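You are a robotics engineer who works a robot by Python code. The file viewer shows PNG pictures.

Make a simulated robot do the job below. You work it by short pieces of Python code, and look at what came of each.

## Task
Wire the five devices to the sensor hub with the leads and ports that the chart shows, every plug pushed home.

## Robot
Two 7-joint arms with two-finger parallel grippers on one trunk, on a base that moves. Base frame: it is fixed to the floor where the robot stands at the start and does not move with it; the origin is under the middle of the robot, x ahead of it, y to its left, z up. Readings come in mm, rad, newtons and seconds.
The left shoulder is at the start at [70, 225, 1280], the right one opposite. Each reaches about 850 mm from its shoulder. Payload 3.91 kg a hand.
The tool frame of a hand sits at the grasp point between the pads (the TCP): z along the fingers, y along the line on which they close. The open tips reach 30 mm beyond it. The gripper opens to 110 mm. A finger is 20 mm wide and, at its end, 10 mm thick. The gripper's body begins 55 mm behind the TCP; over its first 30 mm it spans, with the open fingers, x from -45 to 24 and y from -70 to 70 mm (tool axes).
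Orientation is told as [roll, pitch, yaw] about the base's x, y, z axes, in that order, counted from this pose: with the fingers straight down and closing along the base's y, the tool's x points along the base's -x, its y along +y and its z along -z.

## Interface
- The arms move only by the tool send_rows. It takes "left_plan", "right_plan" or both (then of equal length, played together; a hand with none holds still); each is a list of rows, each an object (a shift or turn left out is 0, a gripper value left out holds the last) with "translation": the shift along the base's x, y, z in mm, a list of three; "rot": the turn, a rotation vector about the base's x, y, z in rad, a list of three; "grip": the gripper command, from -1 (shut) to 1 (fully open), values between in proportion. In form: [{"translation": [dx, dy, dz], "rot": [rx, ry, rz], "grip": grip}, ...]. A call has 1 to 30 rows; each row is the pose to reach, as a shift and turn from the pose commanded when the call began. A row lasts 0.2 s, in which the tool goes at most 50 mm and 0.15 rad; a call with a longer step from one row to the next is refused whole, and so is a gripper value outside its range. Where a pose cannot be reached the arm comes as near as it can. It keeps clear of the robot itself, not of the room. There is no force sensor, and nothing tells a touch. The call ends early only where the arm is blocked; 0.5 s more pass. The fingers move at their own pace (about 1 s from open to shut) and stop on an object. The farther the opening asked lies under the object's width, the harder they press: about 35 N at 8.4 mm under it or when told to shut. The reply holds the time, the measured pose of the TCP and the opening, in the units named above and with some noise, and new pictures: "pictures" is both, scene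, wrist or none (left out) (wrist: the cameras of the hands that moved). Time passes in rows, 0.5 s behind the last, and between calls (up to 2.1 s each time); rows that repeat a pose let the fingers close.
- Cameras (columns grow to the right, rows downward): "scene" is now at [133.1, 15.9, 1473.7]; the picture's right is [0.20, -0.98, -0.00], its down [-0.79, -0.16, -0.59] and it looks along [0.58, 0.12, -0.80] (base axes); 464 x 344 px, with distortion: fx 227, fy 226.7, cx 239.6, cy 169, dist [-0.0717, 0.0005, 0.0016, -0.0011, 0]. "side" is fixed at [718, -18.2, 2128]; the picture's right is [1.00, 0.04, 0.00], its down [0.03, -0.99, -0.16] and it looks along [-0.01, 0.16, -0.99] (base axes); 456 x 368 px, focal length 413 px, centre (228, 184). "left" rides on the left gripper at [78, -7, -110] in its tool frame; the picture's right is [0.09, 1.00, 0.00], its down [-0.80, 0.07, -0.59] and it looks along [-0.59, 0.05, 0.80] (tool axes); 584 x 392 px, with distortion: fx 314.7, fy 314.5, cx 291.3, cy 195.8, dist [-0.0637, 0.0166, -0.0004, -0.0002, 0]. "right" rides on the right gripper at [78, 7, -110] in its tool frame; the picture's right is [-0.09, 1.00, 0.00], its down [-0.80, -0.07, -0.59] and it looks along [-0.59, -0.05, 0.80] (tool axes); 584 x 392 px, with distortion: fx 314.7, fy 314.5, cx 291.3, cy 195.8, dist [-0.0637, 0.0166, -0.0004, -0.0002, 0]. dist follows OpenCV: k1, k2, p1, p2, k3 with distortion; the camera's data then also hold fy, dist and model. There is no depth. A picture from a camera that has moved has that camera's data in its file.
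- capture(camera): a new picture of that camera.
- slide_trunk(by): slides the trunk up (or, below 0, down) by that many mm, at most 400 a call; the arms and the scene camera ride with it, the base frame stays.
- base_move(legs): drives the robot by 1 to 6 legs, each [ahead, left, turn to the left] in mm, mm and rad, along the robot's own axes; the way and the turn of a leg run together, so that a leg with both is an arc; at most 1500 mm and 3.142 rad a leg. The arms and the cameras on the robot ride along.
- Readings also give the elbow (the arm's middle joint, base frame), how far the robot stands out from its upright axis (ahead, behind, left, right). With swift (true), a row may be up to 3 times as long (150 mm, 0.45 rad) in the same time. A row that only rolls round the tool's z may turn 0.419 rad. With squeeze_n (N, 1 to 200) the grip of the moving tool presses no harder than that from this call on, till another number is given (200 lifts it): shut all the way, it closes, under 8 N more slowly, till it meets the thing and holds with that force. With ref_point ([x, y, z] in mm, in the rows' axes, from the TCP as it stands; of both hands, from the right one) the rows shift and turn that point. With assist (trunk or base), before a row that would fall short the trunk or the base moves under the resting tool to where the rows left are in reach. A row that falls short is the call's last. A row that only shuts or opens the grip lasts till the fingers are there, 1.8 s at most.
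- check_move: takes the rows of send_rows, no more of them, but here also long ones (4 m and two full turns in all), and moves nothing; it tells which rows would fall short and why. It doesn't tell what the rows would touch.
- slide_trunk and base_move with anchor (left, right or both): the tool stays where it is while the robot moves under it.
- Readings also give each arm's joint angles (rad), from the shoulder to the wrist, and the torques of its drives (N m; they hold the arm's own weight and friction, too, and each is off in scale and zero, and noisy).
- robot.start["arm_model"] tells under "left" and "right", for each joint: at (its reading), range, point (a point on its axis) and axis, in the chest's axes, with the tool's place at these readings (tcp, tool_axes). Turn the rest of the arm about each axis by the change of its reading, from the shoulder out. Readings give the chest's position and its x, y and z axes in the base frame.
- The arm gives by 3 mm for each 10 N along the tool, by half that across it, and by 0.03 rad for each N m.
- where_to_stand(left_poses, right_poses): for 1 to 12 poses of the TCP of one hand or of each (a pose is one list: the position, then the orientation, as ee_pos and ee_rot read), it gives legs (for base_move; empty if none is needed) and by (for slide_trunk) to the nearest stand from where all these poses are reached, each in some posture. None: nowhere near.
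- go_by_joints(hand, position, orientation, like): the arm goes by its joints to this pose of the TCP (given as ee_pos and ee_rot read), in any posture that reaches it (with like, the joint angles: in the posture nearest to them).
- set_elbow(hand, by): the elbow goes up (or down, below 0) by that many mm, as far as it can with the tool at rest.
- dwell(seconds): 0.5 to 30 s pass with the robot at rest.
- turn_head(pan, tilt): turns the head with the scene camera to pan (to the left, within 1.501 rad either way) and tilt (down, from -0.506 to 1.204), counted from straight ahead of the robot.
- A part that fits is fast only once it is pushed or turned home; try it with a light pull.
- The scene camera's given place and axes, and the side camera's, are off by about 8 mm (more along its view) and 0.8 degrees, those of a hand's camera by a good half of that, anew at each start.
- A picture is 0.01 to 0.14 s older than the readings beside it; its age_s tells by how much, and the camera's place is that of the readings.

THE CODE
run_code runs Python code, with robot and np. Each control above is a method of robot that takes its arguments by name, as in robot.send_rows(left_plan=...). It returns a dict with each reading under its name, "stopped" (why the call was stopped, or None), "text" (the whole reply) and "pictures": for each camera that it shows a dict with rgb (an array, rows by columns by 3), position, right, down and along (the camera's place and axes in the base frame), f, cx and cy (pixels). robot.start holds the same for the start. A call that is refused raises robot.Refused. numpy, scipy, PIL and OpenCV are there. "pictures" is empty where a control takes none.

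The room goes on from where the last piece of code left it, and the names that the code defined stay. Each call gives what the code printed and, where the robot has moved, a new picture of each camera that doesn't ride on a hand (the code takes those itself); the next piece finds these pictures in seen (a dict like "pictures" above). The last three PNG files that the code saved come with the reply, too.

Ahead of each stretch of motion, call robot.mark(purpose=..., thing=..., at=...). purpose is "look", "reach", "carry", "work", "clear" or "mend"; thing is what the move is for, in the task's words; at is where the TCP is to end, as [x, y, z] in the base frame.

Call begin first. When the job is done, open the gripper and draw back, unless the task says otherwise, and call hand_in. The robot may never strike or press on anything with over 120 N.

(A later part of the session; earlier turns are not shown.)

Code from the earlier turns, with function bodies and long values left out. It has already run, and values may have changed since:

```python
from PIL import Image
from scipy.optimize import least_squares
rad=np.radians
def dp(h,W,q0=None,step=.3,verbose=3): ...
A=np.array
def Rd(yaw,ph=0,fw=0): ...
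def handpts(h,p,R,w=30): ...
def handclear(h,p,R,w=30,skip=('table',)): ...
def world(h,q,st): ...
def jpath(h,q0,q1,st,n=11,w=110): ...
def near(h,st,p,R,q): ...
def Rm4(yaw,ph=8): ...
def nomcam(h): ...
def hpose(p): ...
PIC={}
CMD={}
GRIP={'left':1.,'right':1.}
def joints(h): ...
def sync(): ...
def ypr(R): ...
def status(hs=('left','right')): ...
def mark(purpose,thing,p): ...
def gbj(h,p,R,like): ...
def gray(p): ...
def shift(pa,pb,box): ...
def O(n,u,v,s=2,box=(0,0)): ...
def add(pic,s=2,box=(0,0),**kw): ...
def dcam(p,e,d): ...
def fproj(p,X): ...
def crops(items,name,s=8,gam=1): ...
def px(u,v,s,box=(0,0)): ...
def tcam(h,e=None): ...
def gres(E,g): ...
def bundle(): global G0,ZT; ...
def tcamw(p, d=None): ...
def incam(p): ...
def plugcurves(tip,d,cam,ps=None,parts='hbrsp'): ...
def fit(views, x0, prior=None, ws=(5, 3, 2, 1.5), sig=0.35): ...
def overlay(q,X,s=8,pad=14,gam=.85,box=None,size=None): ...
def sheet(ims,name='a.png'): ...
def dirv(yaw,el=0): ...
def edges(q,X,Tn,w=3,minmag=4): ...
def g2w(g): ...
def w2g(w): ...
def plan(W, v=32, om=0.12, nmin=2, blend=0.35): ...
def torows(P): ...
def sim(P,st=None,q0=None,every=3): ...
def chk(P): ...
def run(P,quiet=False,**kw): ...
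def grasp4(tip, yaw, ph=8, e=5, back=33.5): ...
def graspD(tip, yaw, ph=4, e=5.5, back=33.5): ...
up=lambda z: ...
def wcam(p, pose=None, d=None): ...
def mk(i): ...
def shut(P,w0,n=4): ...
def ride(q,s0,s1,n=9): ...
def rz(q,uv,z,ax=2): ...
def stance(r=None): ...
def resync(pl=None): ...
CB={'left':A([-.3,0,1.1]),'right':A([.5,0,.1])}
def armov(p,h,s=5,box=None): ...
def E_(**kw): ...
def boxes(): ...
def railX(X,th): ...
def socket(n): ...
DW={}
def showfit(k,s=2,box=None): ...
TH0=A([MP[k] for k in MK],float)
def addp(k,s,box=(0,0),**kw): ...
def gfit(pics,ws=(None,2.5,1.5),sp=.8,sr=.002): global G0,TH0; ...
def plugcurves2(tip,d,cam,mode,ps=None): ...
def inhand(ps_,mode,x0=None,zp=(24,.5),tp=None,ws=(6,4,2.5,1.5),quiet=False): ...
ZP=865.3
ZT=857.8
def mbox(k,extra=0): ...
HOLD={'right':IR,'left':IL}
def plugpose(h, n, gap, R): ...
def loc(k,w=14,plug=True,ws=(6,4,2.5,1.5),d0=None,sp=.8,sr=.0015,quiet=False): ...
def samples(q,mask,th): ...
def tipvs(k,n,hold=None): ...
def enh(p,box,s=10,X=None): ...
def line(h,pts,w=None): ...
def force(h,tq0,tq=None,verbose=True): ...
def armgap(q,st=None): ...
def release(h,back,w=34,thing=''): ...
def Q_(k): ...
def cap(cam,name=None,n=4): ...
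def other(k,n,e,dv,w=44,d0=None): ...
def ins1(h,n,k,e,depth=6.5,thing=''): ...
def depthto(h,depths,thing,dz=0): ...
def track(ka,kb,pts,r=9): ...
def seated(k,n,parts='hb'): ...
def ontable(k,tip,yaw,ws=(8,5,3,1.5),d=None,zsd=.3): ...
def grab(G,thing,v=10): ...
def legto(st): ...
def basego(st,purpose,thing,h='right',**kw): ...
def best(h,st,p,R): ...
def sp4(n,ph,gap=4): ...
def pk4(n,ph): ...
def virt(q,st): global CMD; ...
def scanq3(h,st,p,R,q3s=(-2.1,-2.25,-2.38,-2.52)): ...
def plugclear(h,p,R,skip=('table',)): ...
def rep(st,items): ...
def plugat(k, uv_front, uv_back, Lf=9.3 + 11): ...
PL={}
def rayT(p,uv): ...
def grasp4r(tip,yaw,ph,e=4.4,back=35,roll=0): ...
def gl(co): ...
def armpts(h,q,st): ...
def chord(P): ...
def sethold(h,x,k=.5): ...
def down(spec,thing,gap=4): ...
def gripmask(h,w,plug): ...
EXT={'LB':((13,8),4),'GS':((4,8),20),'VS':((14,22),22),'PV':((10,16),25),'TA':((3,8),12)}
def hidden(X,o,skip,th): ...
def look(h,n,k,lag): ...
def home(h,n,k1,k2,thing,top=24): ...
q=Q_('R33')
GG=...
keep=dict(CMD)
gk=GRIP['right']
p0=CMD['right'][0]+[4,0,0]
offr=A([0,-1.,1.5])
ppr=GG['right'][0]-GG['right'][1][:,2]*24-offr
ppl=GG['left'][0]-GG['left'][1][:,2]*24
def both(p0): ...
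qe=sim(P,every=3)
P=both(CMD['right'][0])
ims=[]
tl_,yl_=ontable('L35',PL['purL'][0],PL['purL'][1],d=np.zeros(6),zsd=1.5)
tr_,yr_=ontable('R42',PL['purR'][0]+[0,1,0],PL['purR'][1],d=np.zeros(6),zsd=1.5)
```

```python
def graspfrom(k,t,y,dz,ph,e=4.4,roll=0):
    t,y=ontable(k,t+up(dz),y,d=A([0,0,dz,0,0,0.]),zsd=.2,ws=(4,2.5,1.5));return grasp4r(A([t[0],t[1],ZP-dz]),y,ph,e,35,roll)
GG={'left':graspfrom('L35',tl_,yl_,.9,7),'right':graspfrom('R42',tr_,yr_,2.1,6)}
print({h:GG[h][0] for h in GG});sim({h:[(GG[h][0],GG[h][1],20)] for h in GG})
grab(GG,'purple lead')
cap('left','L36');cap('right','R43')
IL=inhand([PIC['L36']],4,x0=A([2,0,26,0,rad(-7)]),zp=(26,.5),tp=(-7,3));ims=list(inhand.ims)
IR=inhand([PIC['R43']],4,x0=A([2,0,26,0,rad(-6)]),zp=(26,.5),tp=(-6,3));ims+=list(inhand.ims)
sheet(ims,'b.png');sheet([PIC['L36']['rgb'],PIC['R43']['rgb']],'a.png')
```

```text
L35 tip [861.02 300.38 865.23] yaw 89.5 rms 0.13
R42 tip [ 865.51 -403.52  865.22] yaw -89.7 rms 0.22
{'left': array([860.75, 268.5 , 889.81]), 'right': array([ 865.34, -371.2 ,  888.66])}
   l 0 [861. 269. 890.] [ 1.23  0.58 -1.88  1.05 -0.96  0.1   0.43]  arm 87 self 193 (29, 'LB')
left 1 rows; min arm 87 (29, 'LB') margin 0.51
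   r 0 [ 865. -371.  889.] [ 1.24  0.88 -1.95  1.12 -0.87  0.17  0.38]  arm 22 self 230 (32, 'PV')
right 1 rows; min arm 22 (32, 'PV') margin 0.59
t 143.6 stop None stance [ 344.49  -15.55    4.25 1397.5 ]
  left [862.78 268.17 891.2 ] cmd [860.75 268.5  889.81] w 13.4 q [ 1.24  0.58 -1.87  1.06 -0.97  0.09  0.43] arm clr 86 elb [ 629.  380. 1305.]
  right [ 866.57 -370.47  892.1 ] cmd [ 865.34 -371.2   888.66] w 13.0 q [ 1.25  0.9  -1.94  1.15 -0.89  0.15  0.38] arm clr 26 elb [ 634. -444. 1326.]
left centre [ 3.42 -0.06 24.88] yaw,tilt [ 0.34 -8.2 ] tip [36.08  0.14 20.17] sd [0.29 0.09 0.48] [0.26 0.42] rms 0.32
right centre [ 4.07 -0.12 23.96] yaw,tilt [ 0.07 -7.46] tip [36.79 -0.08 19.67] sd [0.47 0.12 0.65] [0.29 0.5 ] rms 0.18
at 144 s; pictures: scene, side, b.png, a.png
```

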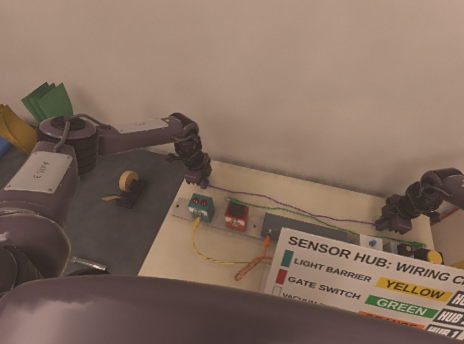

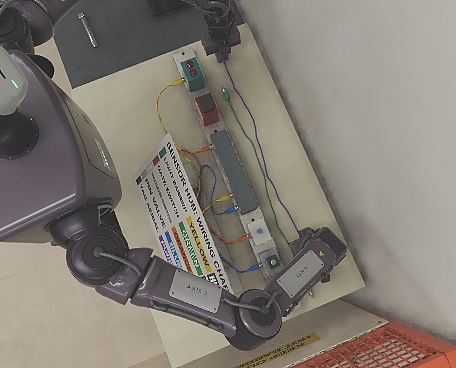

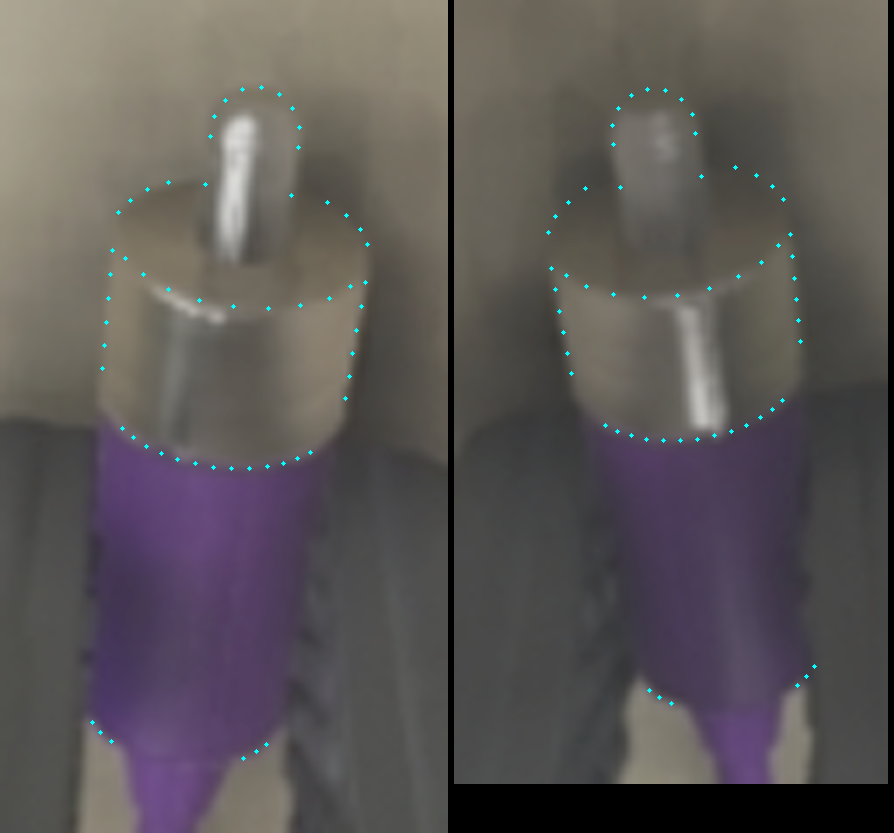

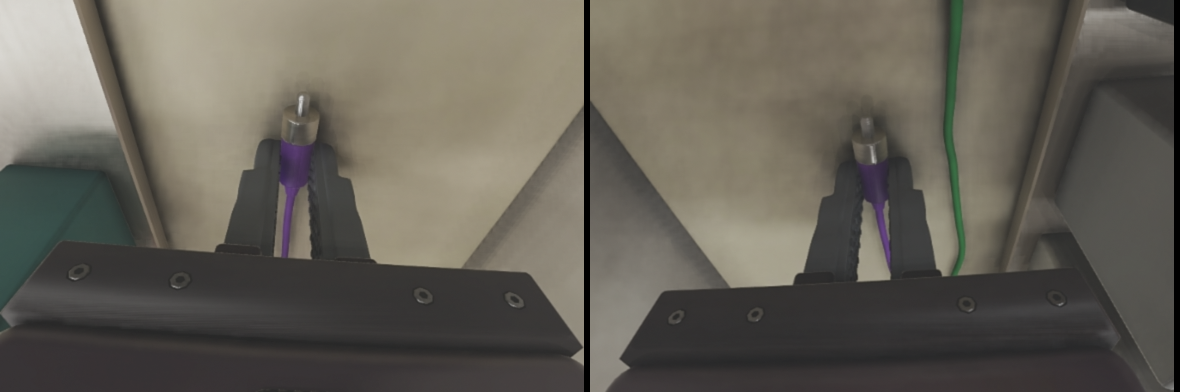

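```python
sethold('left',IL);sethold('right',IR)
Rl=Rm4(0,8.5);Rr=Rm4(0,7.5)
pl=plugpose('left','H3',9,Rl)+up(45);pr=plugpose('right','TA',9,Rr)+up(45)
W={'left':[(A([860,266,950.]),Rm4(90,7),None),(A([845,262,1056.]),Rm4(88,7),None),(A([745,262,1070.]),Rm4(73,7),None),(A([668,228,1048.]),Rm4(28,7),None),(A([674,60,1018.]),Rm4(8,8),None),(pl,Rl,None)],
   'right':[(A([863,-368,950.]),Rm4(-90,6),None),(A([848,-366,1056.]),Rm4(-88,6),None),(A([750,-361,1070.]),Rm4(-73,6),None),(A([690,-352,1046.]),Rm4(-25,7),None),(A([682,-420,1000.]),Rm4(-6,7),None),(pr,Rr,None)]}
P=plan(W,v=32,om=.13);qe=sim(P,every=2);print(chord(P));print(chord({h:[CMD[h]] for h in CMD}))
print([plugclear('left',*a[:2]) for a in P['left']]);print([plugclear('right',*a[:2]) for a in P['right']]);print(armgap(qe))
P2={'left':[(plugpose('left','H3',g,Rl),Rl,0) for g in(4,-9)],'right':[(plugpose('right','TA',g,Rr),Rr,0) for g in(4,-9)]};q2=sim(P2,q0=qe,every=1);print(armgap(q2))
print(scanq3('right',stance(),pr,Rr,(-1.8,-2,-2.2,-2.4)));print(scanq3('right',stance(),*P2['right'][0][:2],(-1.8,-2,-2.2,-2.4)))
```

```text
l 0 [861. 268. 896.] [ 1.24  0.59 -1.87  1.07 -0.97  0.09  0.44]  arm 87 self 195 (29, 'LB')
   l 2 [859. 266. 946.] [ 1.33  0.67 -1.84  1.22 -1.06  0.07  0.49]  arm 87 self 208 (51, 'topLB')
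   l 4 [ 852.  264. 1010.] [ 1.44  0.76 -1.79  1.39 -1.18  0.07  0.55]  arm 93 self 221 (60, 'LB')
   l 6 [ 818.  262. 1059.] [ 1.53  0.88 -1.76  1.61 -1.28  0.07  0.56]  arm 122 self 234 (68, 'topLB')
   l 8 [ 756.  260. 1067.] [ 1.55  1.02 -1.78  1.87 -1.31  0.03  0.47]  arm 175 self 227 (67, 'topLB')
   l 10 [ 721.  251. 1063.] [ 1.55  1.06 -1.8   1.99 -1.31  0.01  0.3 ]  arm 200 self 195 (60, 'topLB')
   l 12 [ 697.  241. 1056.] [ 1.55  1.06 -1.83  2.06 -1.31 -0.02  0.13]  arm 216 self 172 (57, 'topLB')
   l 14 [ 676.  218. 1048.] [ 1.53  1.   -1.85  2.12 -1.31 -0.05 -0.01]  arm 212 self 148 (62, 'topLB')
   l 16 [ 670.  159. 1036.] [ 1.5   0.78 -1.86  2.09 -1.3  -0.08 -0.01]  arm 150 self 139 (54, 'topGS')
   l 18 [ 673.   96. 1024.] [ 1.46  0.54 -1.85  1.99 -1.3  -0.08  0.  ]  arm 92 self 142 (49, 'topGS')
   l 20 [ 676.   33. 1010.] [ 1.43  0.32 -1.85  1.84 -1.3  -0.07 -0.01]  arm 49 self 147 (50, 'hub')
   l 22 [679. -29. 994.] [ 1.39  0.1  -1.85  1.65 -1.29 -0.06 -0.04]  arm 33 self 152 (41, 'hub')
   l 24 [682. -78. 980.] [ 1.36 -0.08 -1.87  1.46 -1.28 -0.03 -0.1 ]  arm 29 self 136 (28, 'gusL')
   l 25 [682. -84. 978.] [ 1.35 -0.1  -1.87  1.43 -1.28 -0.02 -0.1 ]  arm 29 self 135 (29, 'gusL')
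left 26 rows; min arm 29 (28, 'gusL') margin 0.15
   r 0 [ 865. -371.  895.] [ 1.25  0.89 -1.94  1.14 -0.89  0.16  0.38]  arm 25 self 232 (32, 'PV')
   r 2 [ 863. -368.  946.] [ 1.36  0.99 -1.92  1.29 -1.    0.13  0.41]  arm 53 self 244 (43, 'topPV')
   r 4 [ 855. -367. 1010.] [ 1.5   1.09 -1.89  1.45 -1.14  0.11  0.42]  arm 73 self 256 (61, 'PV')
   r 6 [ 822. -365. 1059.] [ 1.6   1.23 -1.87  1.66 -1.27  0.09  0.4 ]  arm 53 self 268 (57, 'topPV')
   r 8 [ 761. -361. 1067.] [ 1.63  1.39 -1.87  1.89 -1.31  0.04  0.27]  arm 33 self 257 (52, 'topPV')
   r 10 [ 731. -358. 1063.] [ 1.63  1.45 -1.89  1.98 -1.33  0.02  0.04]  arm 29 self 234 (50, 'topPV')
   r 12 [ 713. -355. 1055.] [ 1.62  1.46 -1.91  2.02 -1.33 -0.01 -0.2 ]  arm 28 self 221 (47, 'topPV')
   r 14 [ 695. -358. 1045.] [ 1.6   1.48 -1.94  2.05 -1.33 -0.04 -0.45]  arm 26 self 213 (42, 'gusR')
   r 16 [ 687. -380. 1027.] [ 1.58  1.51 -1.97  2.01 -1.3  -0.07 -0.72]  arm 24 self 226 (40, 'gusR')
   r 18 [ 684. -406. 1010.] [ 1.55  1.53 -2.    1.95 -1.25 -0.09 -0.92]  arm 23 self 248 (37, 'PV')
   r 20 [ 682. -430.  996.] [ 1.53  1.54 -2.02  1.88 -1.22 -0.09 -1.09]  arm 23 self 270 (36, 'PV')
   r 22 [ 682. -454.  986.] [ 1.51  1.55 -2.03  1.81 -1.19 -0.07 -1.21]  arm 22 self 290 (36, 'topTA')
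   r 24 [ 683. -472.  978.] [ 1.5   1.54 -2.05  1.75 -1.16 -0.06 -1.3 ]  arm 22 self 290 (33, 'topTA')
   r 25 [ 683. -475.  978.] [ 1.5   1.54 -2.05  1.74 -1.16 -0.06 -1.32]  arm 22 self 289 (33, 'topTA')
right 26 rows; min arm 22 (32, 'PV') margin 0.13
[(617, 863, 870), (615, 862, 889), (612, 861, 921), (610, 857, 953), (609, 853, 984), (607, 844, 1015), (605, 817, 1034), (604, 784, 1039), (602, 751, 1042), (598, 729, 1040), (595, 713, 1038), (592, 699, 1034), (590, 686, 1031), (587, 674, 1027), (581, 663, 1021), (568, 655, 1014), (552, 654, 1006), (537, 653, 999), (521, 652, 992), (505, 652, 985), (488, 653, 978), (470, 653, 972), (453, 654, 965), (435, 655, 959), (424, 656, 955), (421, 656, 953)]
[(618, 863, 864)]
[(80, 'LB'), (80, 'LB'), (79, 'LB'), (75, 'LB'), (74, 'LB'), (81, 'LB'), (75, 'topLB'), (63, 'topLB'), (62, 'topLB'), (61, 'topLB'), (60, 'topLB'), (58, 'topLB'), (56, 'topLB'), (57, 'topLB'), (57, 'topLB'), (54, 'topLB'), (54, 'topGS'), (35, 'topGS'), (29, 'topGS'), (27, 'topGS'), (39, 'hub'), (28, 'hub'), (20, 'hub'), (12, 'hub'), (9, 'hub'), (8, 'hub')]
[(82, 'PV'), (82, 'PV'), (80, 'PV'), (76, 'PV'), (75, 'PV'), (80, 'topPV'), (69, 'topPV'), (55, 'topPV'), (51, 'topPV'), (50, 'topPV'), (47, 'topPV'), (43, 'topPV'), (40, 'topPV'), (37, 'topPV'), (34, 'topPV'), (29, 'topPV'), (23, 'topPV'), (18, 'topPV'), (19, 'topPV'), (18, 'PV'), (15, 'TA'), (9, 'TA'), (7, 'TA'), (7, 'TA'), (7, 'TA'), (7, 'TA')]
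274.6421284930106
   l 0 [687. -84. 933.] [ 1.28 -0.14 -1.95  1.3  -1.2  -0.04 -0.18]  arm 35 self 126 (25, 'hub')
   l 1 [700. -84. 933.] [ 1.29 -0.15 -1.95  1.26 -1.2  -0.02 -0.22]  arm 45 self 126 (12, 'hub')
left 2 rows; min arm 35 (12, 'hub') margin 0.25
   r 0 [ 688. -475.  933.] [ 1.42  1.43 -2.12  1.64 -1.   -0.03 -1.31]  arm 21 self 285 (12, 'topTA')
   r 1 [ 701. -475.  933.] [ 1.42  1.39 -2.12  1.6  -1.01 -0.01 -1.3 ]  arm 24 self 282 (11, 'TA')
right 2 rows; min arm 21 (11, 'TA') margin 0.45
274.6534498714184
-1.79: f22 c36  -2.08: f22 c36  -2.30: f22 c36  -2.46: f22 c36
-1.79: f28 c21  -2.00: f28 c21  -2.22: f29 c22  -2.39: f31 c22
at 144 s; pictures: none, as the robot has not moved
```

```python
txt=robot.check_move(**torows(P))['text'];print(txt);assert 'every row' in txt
mark('carry','purple lead',pr);run(P)
cap('left','L37');cap('right','R44')
loc('L37',sp=2.5,sr=.004);loc('R44',sp=2.5,sr=.004)
IL=inhand([PIC['L37']],4,x0=HOLD['left'][0],zp=(26,.5),tp=(-8,3));ims=list(inhand.ims)
IR=inhand([PIC['R44']],4,x0=HOLD['right'][0],zp=(26,.5),tp=(-7,3));ims+=list(inhand.ims)
sheet(ims,'a.png');sheet([showfit('L37',1.6),showfit('R44',1.6)],'b.png')
```

```text
every row is in reach
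t 150.0 stop None stance [ 343.88  -19.11    4.25 1397.1 ]
  left [684.88 -82.55 980.  ] cmd [682.43 -84.17 978.49] w 13.4 q [ 1.44 -0.12 -1.96  1.47 -1.2   0.06 -0.06] arm clr 24 elb [ 690.  184. 1350.]
  right [ 682.56 -475.75  980.5 ] cmd [ 682.64 -474.82  977.52] w 13.0 q [ 1.4   1.57 -1.92  1.77 -1.18 -0.07 -1.31] arm clr 18 elb [ 472. -530. 1388.]
L37 d [2.4  1.96 0.52] [-0.07 -0.02 -0.23] sd [0.78 1.51 1.87] 46 med 0.11 read-cmd [2.45 1.61 1.51] cam-cmd [0.31 2.56 0.51]
R44 d [ 0.46 -0.66  2.72] [-0.23  0.06  0.05] sd [0.34 0.26 0.37] 33 med 0.27 read-cmd [-0.08 -0.93  2.98] cam-cmd [ 1.37 -0.03  3.47]
left centre [ 3.42 -0.14 24.85] yaw,tilt [-0.08 -8.51] tip [36.05 -0.19 19.97] sd [0.29 0.1  0.47] [0.28 0.37] rms 0.28
right centre [ 2.91 -0.34 25.66] yaw,tilt [ 0.69 -7.08] tip [35.66  0.05 21.59] sd [0.26 0.12 0.4 ] [0.33 0.41] rms 0.24
at 150 s; pictures: scene, side, a.png, b.png
```

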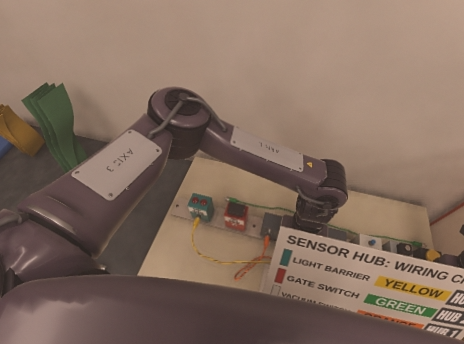

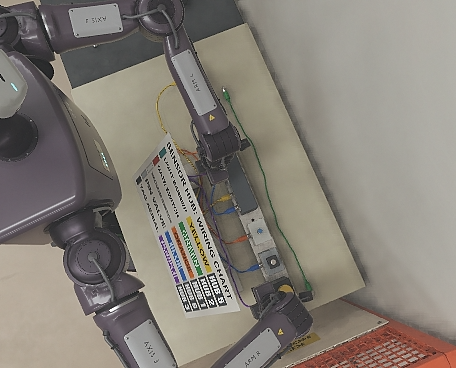

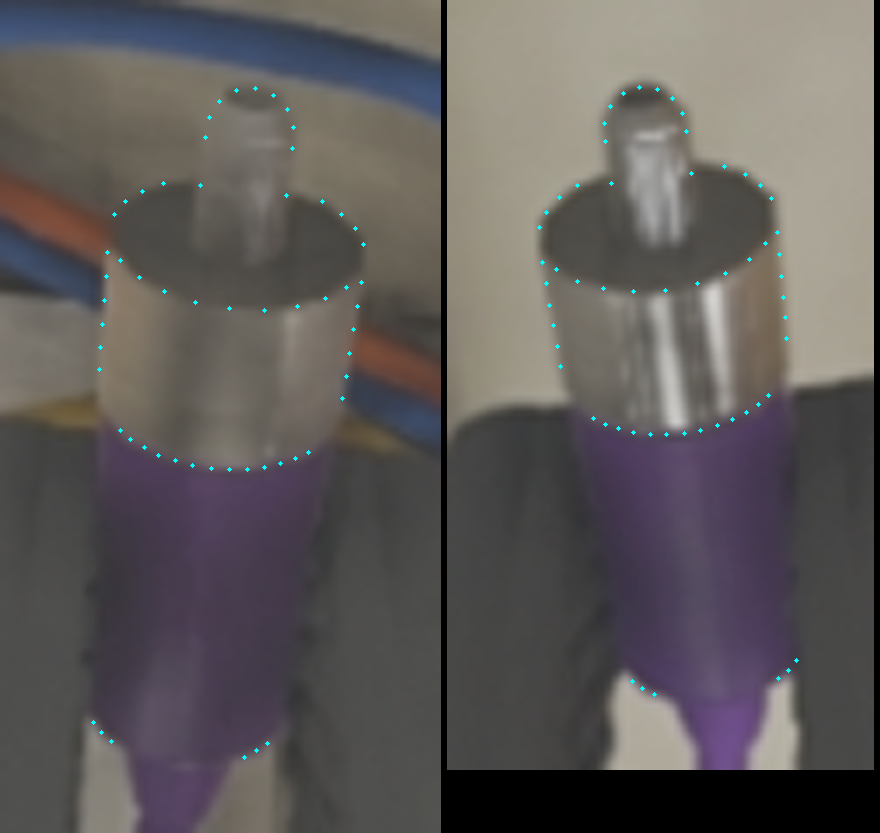

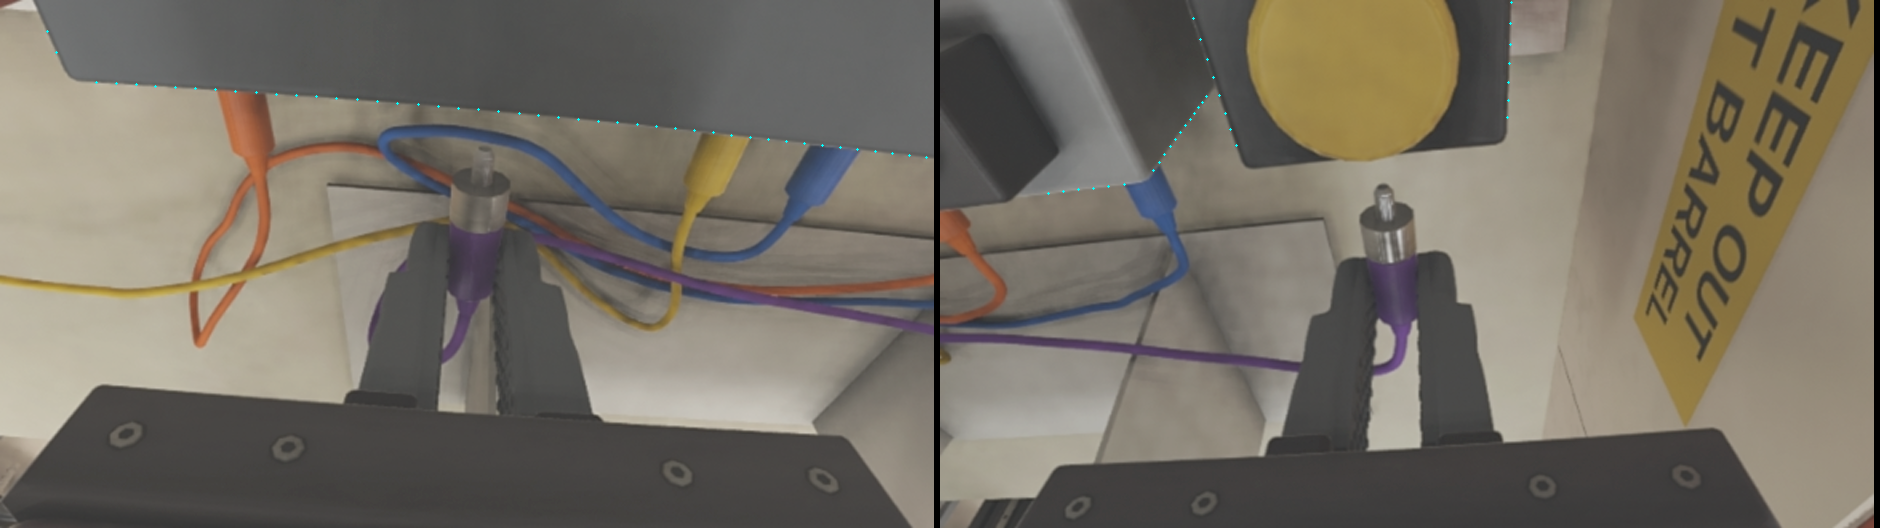

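```python
SEAT=['H1','H5','H6','VS','PV','LB']
def plugpts(q,mask):
    Xs=[];Ts=[]
    for n in SEAT:
        X,Tn=plugcurves(socket(n)+[9.35,0,0],dirv(rad(.2)),q['position'],parts='hb');Y_=(X-q['position'])@np.c_[q['right'],q['down'],q['along']]
        ok=(Y_[:,2]>30)&(np.hypot(Y_[:,0],Y_[:,1])<1.3*Y_[:,2]);uv=fproj(q,X).round().astype(int)
        ok&=(uv[:,0]>4)&(uv[:,0]<579)&(uv[:,1]>4)&(uv[:,1]<387);ok[ok]=mask[uv[ok,1],uv[ok,0]]==0;ok&=~hidden(X+[1.5,0,0],q['position'],None,TH0);Xs.append(X[ok]);Ts.append(Tn[ok])
    return np.vstack(Xs),np.vstack(Ts)
def loc2(k,w=14,ws=(6,4,2.5,1.5),d0=None,sp=2.5,sr=.004,quiet=False,mu=None):
    p=PIC[k];p['mask']=gripmask(p['cam'],w,True);m2=gripmask(p['cam'],14,True);d=np.zeros(6) if d0 is None else A(d0,float);mu=np.zeros(6) if mu is None else mu
    for w_ in ws:
        q=wcam(p,d=d);Am,Tn,Wt=samples(q,p['mask'],TH0);X=railX(Am@TH0,TH0);X2,T2=plugpts(q,m2)
        X=np.vstack([X,X2]);Tn=np.vstack([Tn,T2]);Wt=np.r_[Wt,np.full(len(X2),.4)];uv,n,wt=edges(q,X,Tn,w_)
        def res(d):
            r=((fproj(wcam(p,d=d),X)-uv)*n).sum(1)*wt*Wt/.5;c=max(1.5,w_);return np.r_[(d-mu)[:3]/sp,(d-mu)[3:]/sr,np.sign(r)*c*np.sqrt(np.log1p((r/c)**2))]
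        sol=least_squares(res,d,x_scale='jac');d=sol.x
    DW[k]=d;sd=np.sqrt(np.diag(np.linalg.inv(sol.jac.T@sol.jac)));loc2.X=X
    if not quiet: print(k,'d',d[:3],np.degrees(d[3:]),'sd',sd[:3],len(X),len(X2),'med %.2f'%np.median(abs(sol.fun[6:])),'read-cmd',p['read'][0]-p['pose'][0],'cam-cmd',hpose(p)[0]+hpose(p)[1]@CB[p['cam']]-p['pose'][0])
    return overlay(wcam(p,d=d),X,3,box=(0,0,584,260))
ims=[loc2('L37',d0=DW['L37'])]
keepd=DW['R36'].copy();ims.append(loc2('R36',d0=DW['R36']));print(keepd[:3])
Image.fromarray(np.vstack(ims)).save('a.png')
```

```text
L37 d [2.57 2.19 0.88] [-0.27  0.05 -0.15] sd [0.14 0.39 0.23] 84 38 med 0.23 read-cmd [2.45 1.61 1.51] cam-cmd [0.31 2.56 0.51]
R36 d [ 1.46 -0.2   2.33] [-0.08  0.16  0.36] sd [0.14 0.21 0.25] 99 33 med 0.18 read-cmd [ 0.54 -0.45  1.8 ] cam-cmd [0.69 0.92 1.76]
[ 1.36 -0.32  2.13]
at 150 s; pictures: a.png
```

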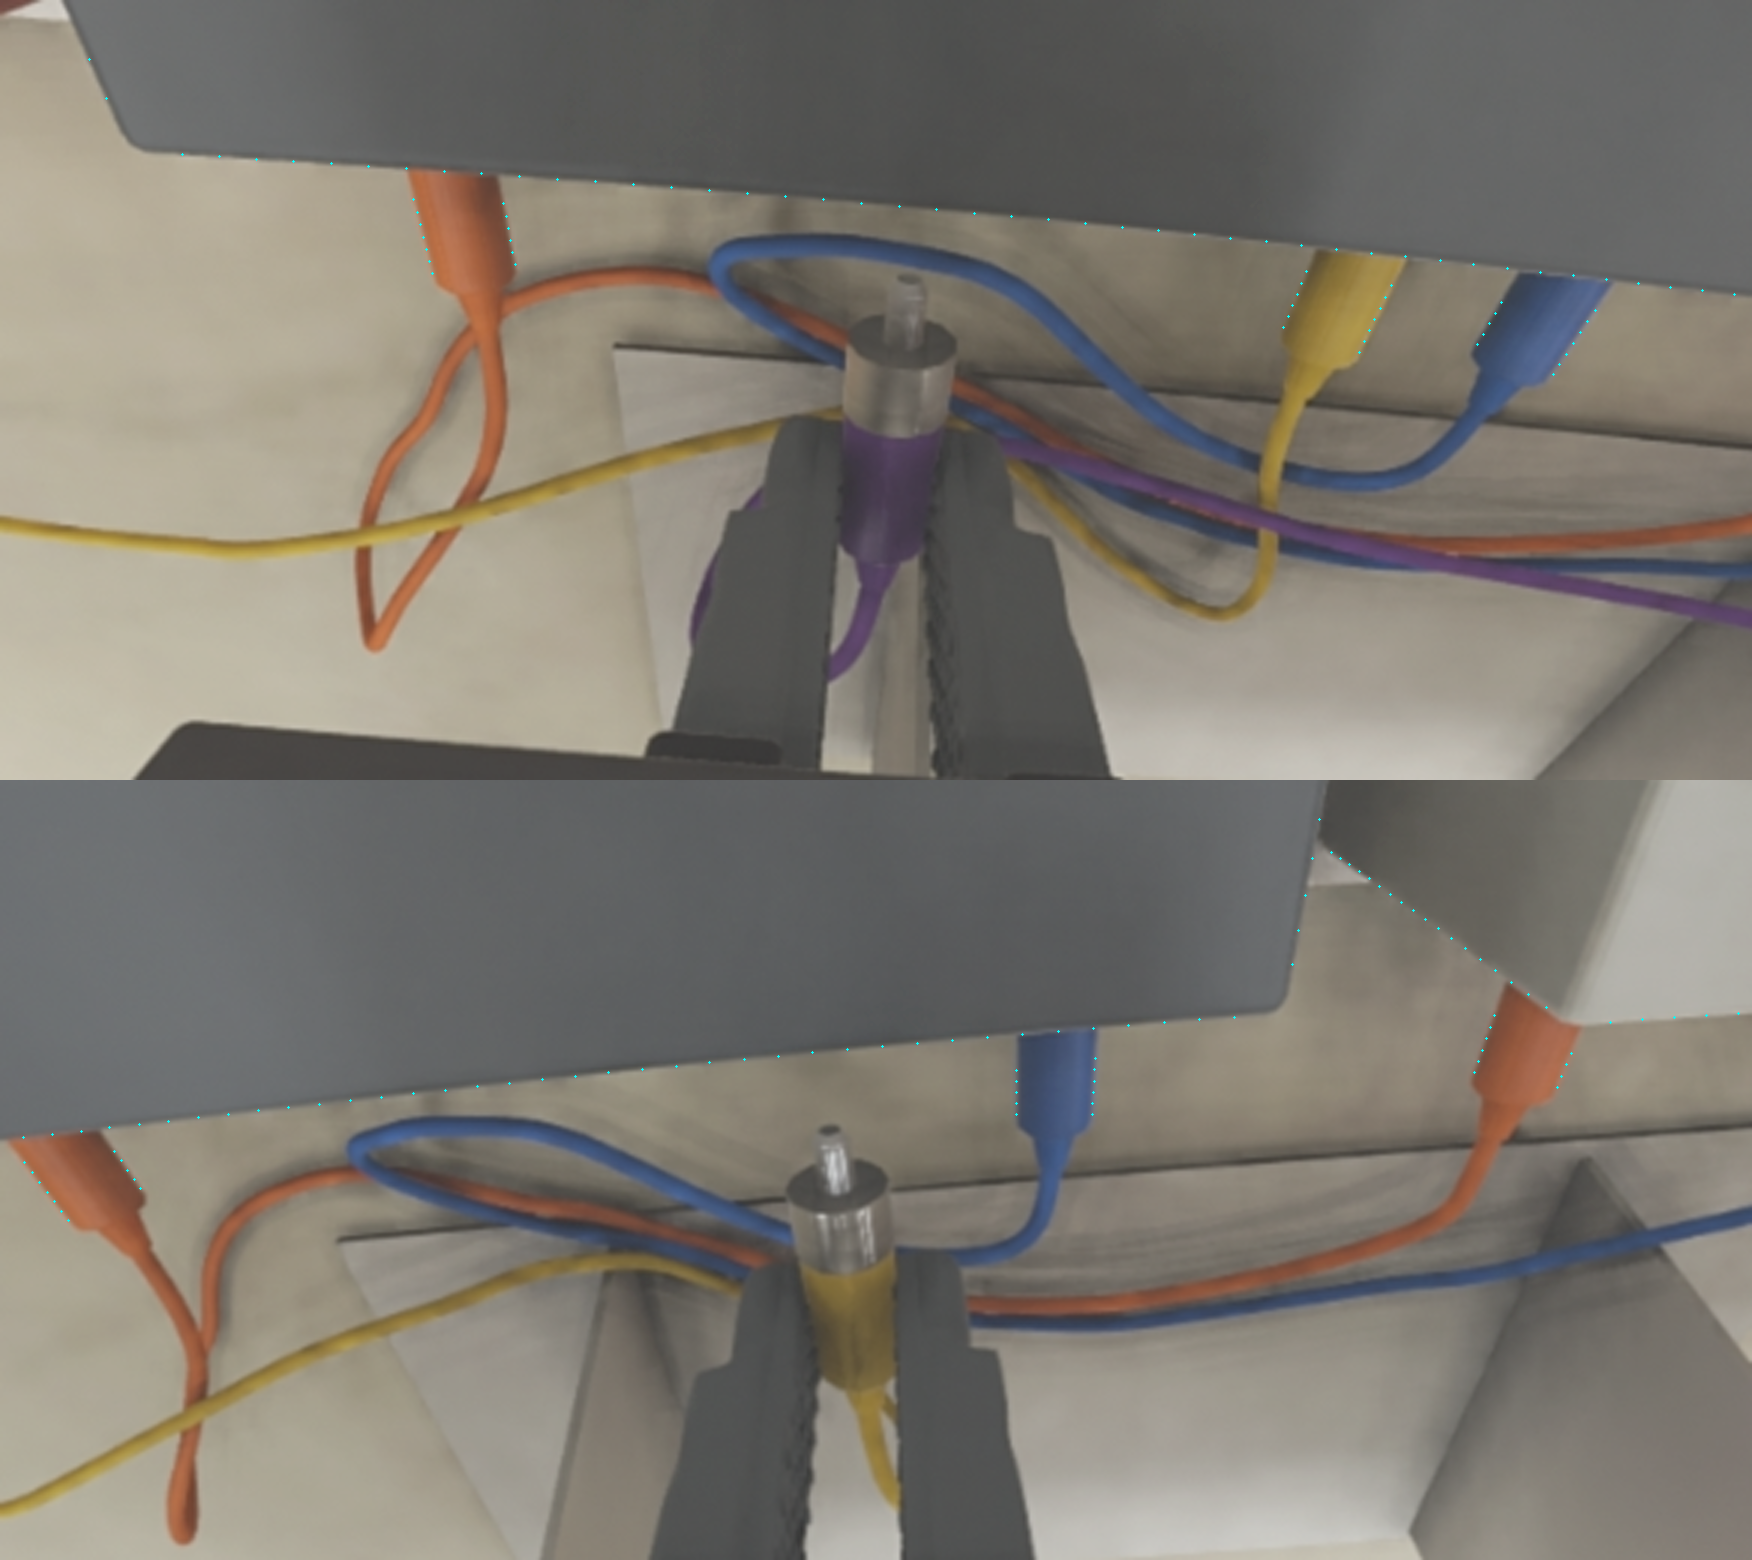

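```python
def tri_curve(ka,pa,kb,pb,zs=np.arange(860,935,.5)):
    qa,qb=Q_(ka),Q_(kb);pb=A(pb,float);t=np.linspace(0,len(pb)-1,300);cb=np.c_[np.interp(t,range(len(pb)),pb[:,0]),np.interp(t,range(len(pb)),pb[:,1])]
    for uv in pa:
        X=A([rz(qa,A(uv,float),z,2) for z in zs]);d=np.linalg.norm(fproj(qb,X)[:,None]-cb[None],axis=2).min(1);i=d.argmin();print(np.round(uv),X[i].round(1),'%.1f'%d[i],X[d<d[i]+.7][:,2][[0,-1]])
pa=A([[718,265],[760,247],[820,245],[900,256],[980,275],[1040,315],[1110,380],[1200,440]])/3
pb=(A([[400,1180],[356,1150],[390,1134],[460,1125],[540,1132],[620,1165],[700,1200],[790,1235]])-[0,780])/3
tri_curve('L37',pa,'R36',pb)
```

```text
[239.  88.] [677.3 -44.8 875. ] 0.2 [873.5 877. ]
[253.  82.] [683.2 -54.2 877. ] 0.1 [860.  880.5]
[273.  82.] [694.6 -67.9 898. ] 1.4 [861.5 901. ]
[300.  85.] [692.6 -83.3 895.5] 0.1 [891.5 926. ]
[327.  92.] [693.6 -98.4 902.5] 0.1 [898.5 906. ]
[347. 105.] [ 686.5 -111.3  902.5] 0.1 [901. 904.]
[370. 127.] [ 671.1 -129.8  898.5] 0.1 [897.  900.5]
[400. 147.] [ 664.5 -149.2  908. ] 2.6 [906. 910.]
at 150 s; pictures: none, as the robot has not moved
```

```python
sethold('left',IL);sethold('right',IR)
Rl=Rm4(0.2,8.5);Rr=Rm4(0.2,7.1)
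down({'left':('H3',Rl,DW['L37'][:3]),'right':('TA',Rr,DW['R44'][:3])},'purple lead',gap=4.5)
cap('left','L38');cap('right','R45')
ims=[loc2('L38',w=0,d0=DW['L37'],mu=DW['L37'],sp=1.2,sr=.003),loc2('R45',w=0,d0=DW['R44'],mu=DW['R44'],sp=1.2,sr=.003)]
print(tipvs('L38','H3'),tipvs('R45','TA'))
Image.fromarray(np.vstack(ims)).save('a.png')
```

```text
left 5 rows; min arm 20 (23, 'gusL') margin 0.24
right 5 rows; min arm 19 (12, 'topTA') margin 0.31
[(7, 'hub'), (8, 'hub'), (8, 'hub'), (6, 'hub'), (5, 'hub')]
[(8, 'TA'), (7, 'TA'), (5, 'TA'), (4, 'TA'), (3, 'TA')]
t 151.5 stop None stance [ 343.93  -19.25    4.25 1397.1 ]
  left [685.69 -85.65 934.2 ] cmd [684.35 -86.8  932.41] w 13.4 q [ 1.35 -0.16 -2.03  1.34 -1.13  0.03 -0.12] arm clr 27 elb [ 684.  170. 1324.]
  right [ 687.93 -473.55  935.4 ] cmd [ 687.88 -474.14  931.32] w 13.0 q [ 1.3   1.46 -1.97  1.66 -1.02 -0.06 -1.32] arm clr 23 elb [ 499. -525. 1374.]
L38 d [2.92 1.12 1.58] [-0.36  0.06 -0.17] sd [0.26 0.37 0.33] 41 6 med 0.25 read-cmd [1.33 1.15 1.79] cam-cmd [ 0.39  0.8  -0.03]
R45 d [1.06 0.31 3.83] [-0.2   0.05  0.23] sd [0.14 0.15 0.29] 27 2 med 0.19 read-cmd [0.05 0.59 4.08] cam-cmd [1.24 0.36 3.02]
(array([-4.18, -1.32,  0.67]), array([ 1.,  0., -0.])) (array([-3.92,  1.01,  1.08]), array([ 1.,  0., -0.]))
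at 152 s; pictures: scene, side, a.png
```

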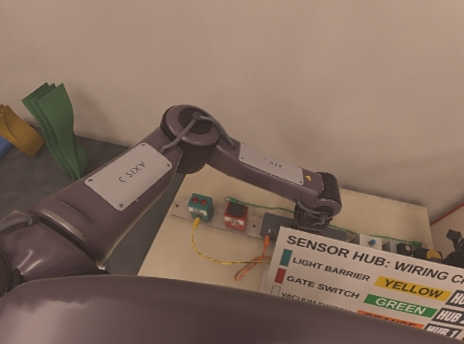

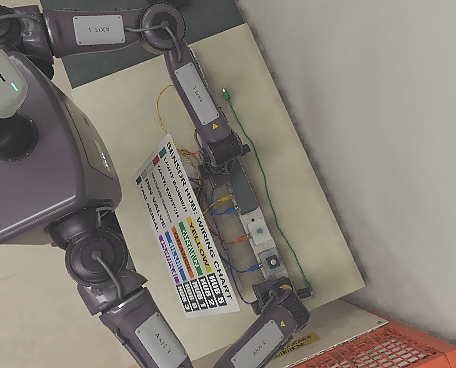

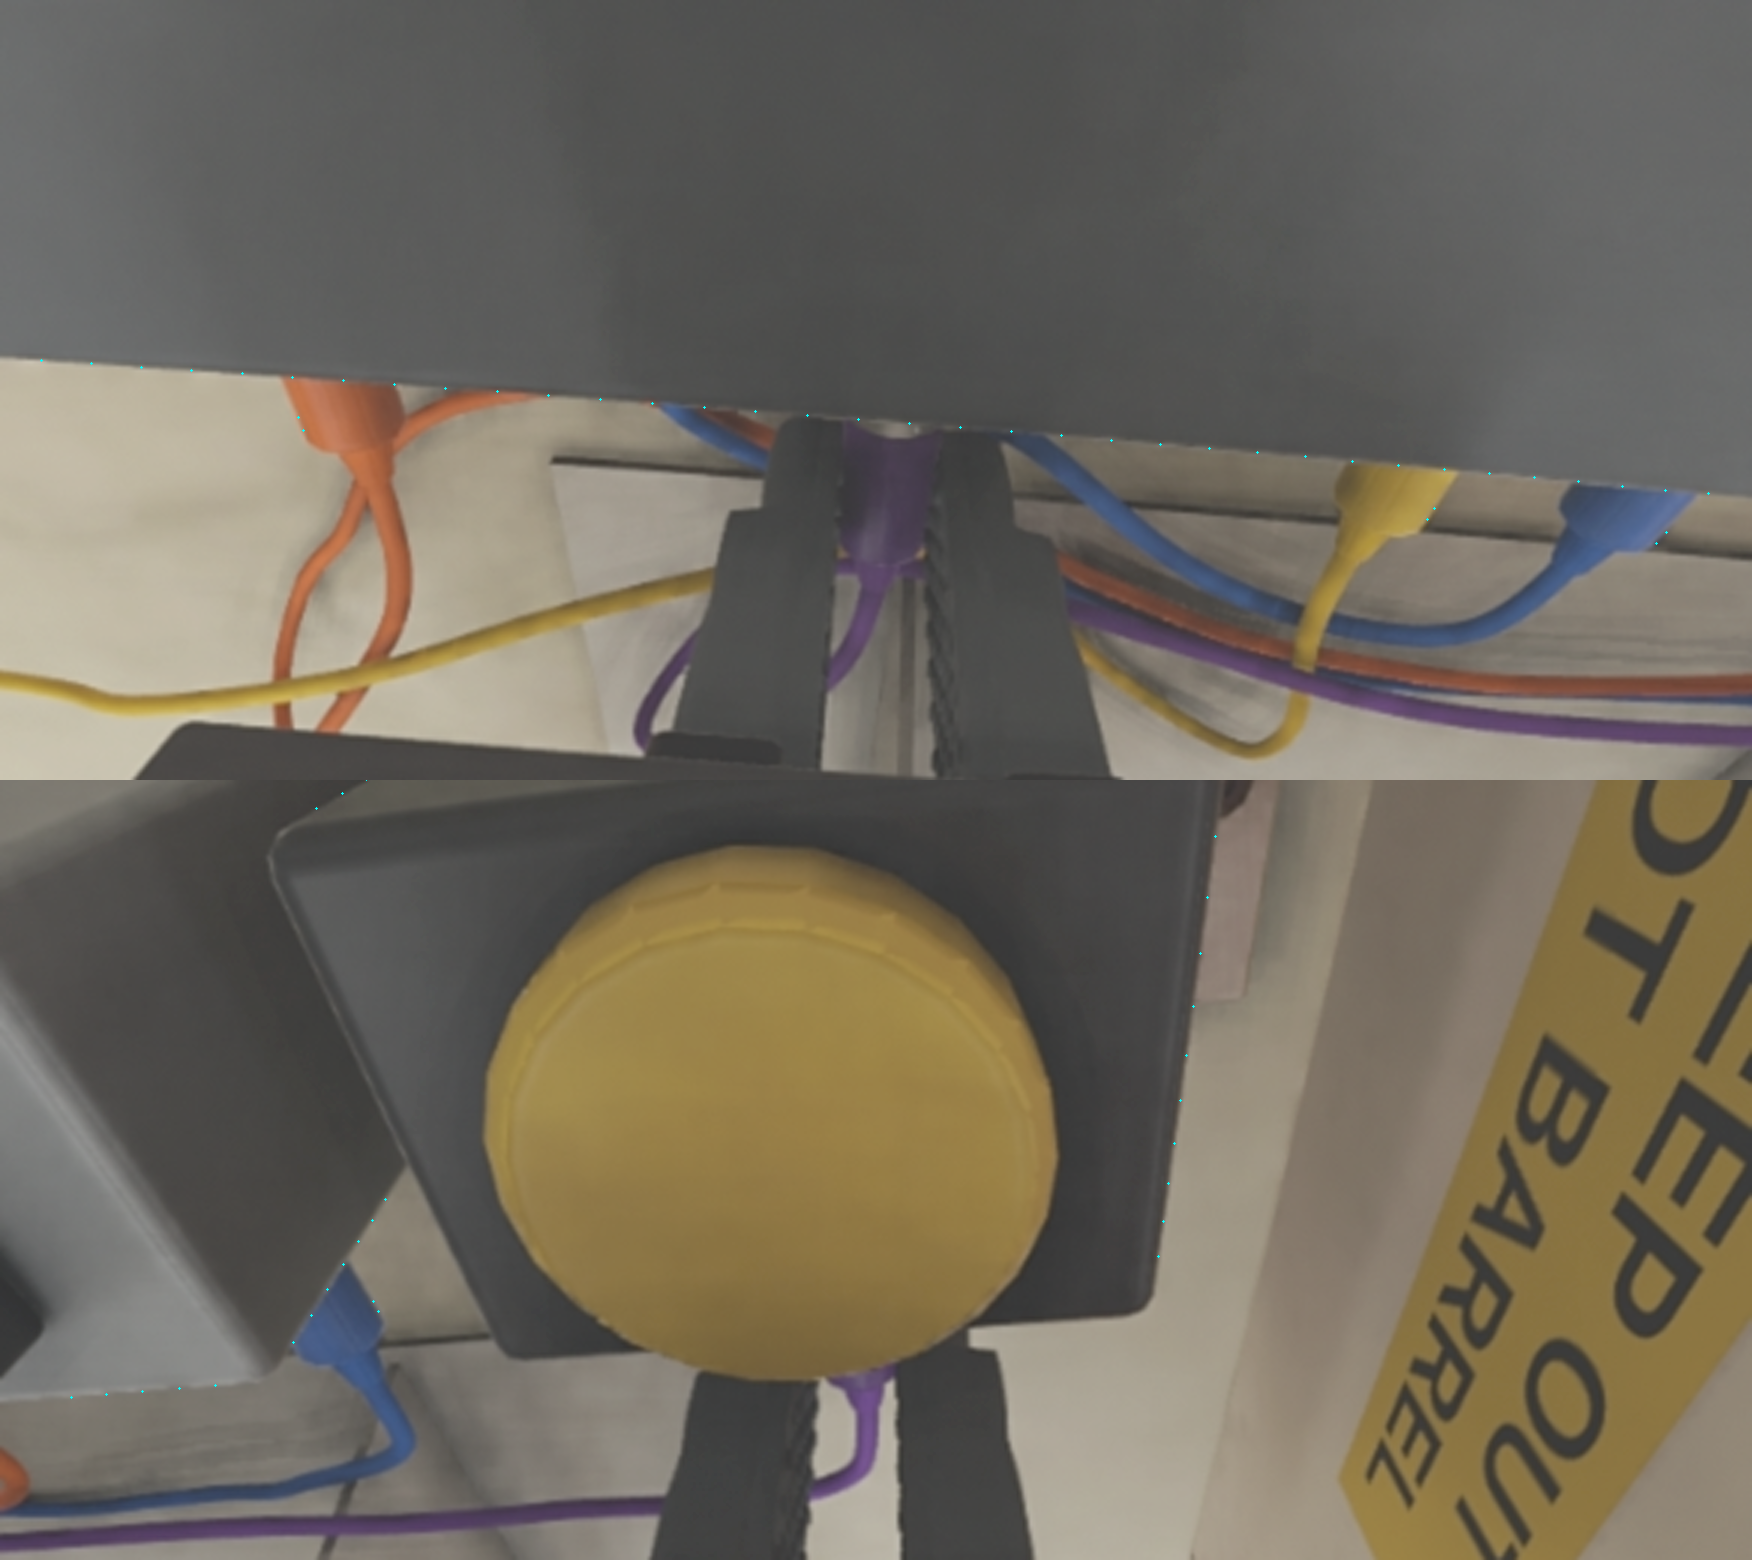

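```python
EXT['TA']=((6,12),12)
ins1('right','TA','R45',A([-3.9,.95,1.05]),thing='purple lead into the tag aerial')
e,_=look('right','TA','R46',(0,2.5,5));status(['right'])
sheet([showfit('R46')],'b.png')
```

```text
R46 cmd depth 6.5 tip-socket [ 2.35 -0.01 -0.81] score 0.47 F [ 4.84 -2.38  3.22] read lag [ 2.98  0.12 -2.73] w 13.0
t 152.8 stop None stance [ 341.51  -18.05    4.24 1395.6 ]
  right [ 695.3  -475.21  933.  ] cmd [ 698.28 -475.09  930.27] w 13.0 q [ 1.3   1.43 -1.97  1.62 -1.03 -0.04 -1.33] arm clr 23 elb [ 504. -525. 1375.]
at 153 s; pictures: scene, side, b.png
```

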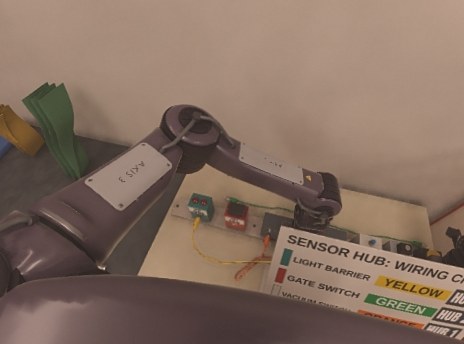

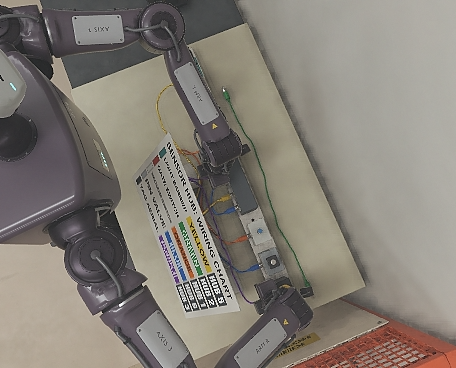

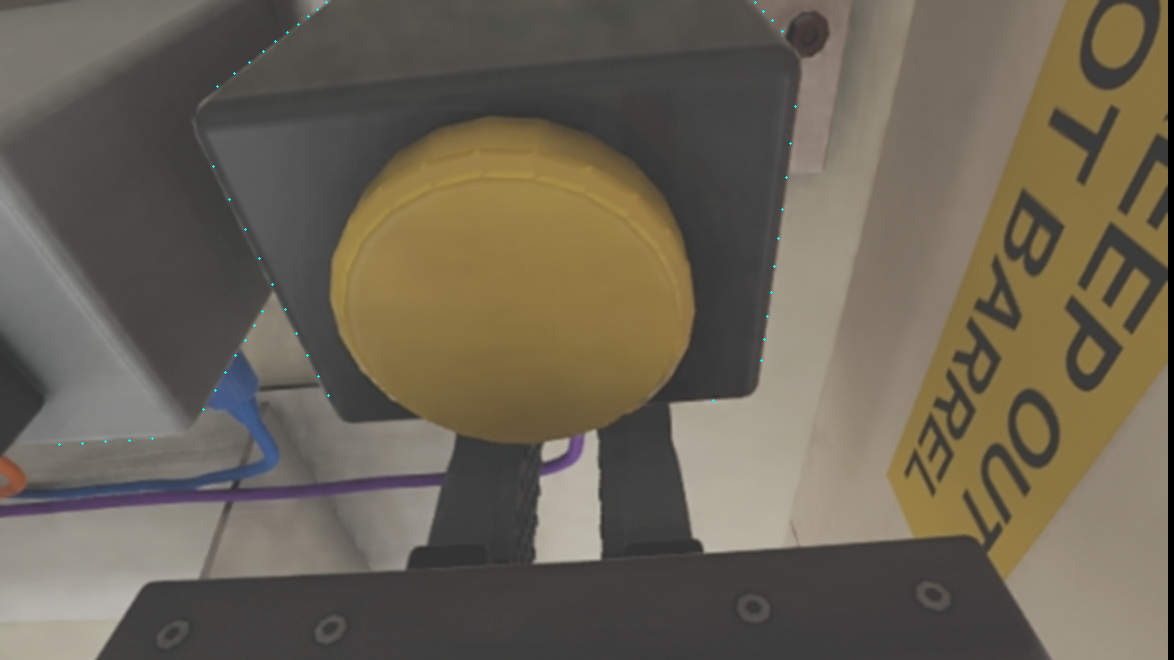

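```python
home('right','TA','R47','R48','purple lead into the tag aerial')
sheet([showfit(k,1.6) for k in('R47','R48') if k in DW],'b.png')
```

```text
R47 cmd depth 24.0 tip-socket [ 9.71 -0.13 -1.12] score 0.49 F [22.58 -6.03 -3.82] read lag [12.85  0.69 -2.93] w 13.0
R48 cmd depth 6.0 tip-socket [ 9.25 -0.08 -1.04] score 0.52 F [-3.05 -2.34  4.2 ] read lag [-3.71  0.48 -1.93] w 13.0
t 155.3 stop None stance [ 344.9   -19.03    4.3  1396.7 ]
  right [ 701.49 -475.57  932.2 ] cmd [ 697.78 -475.09  930.27] w 13.0 q [ 1.29  1.43 -1.95  1.62 -1.03 -0.04 -1.33] arm clr 26 elb [ 510. -525. 1376.]
at 155 s; pictures: scene, side, b.png
```

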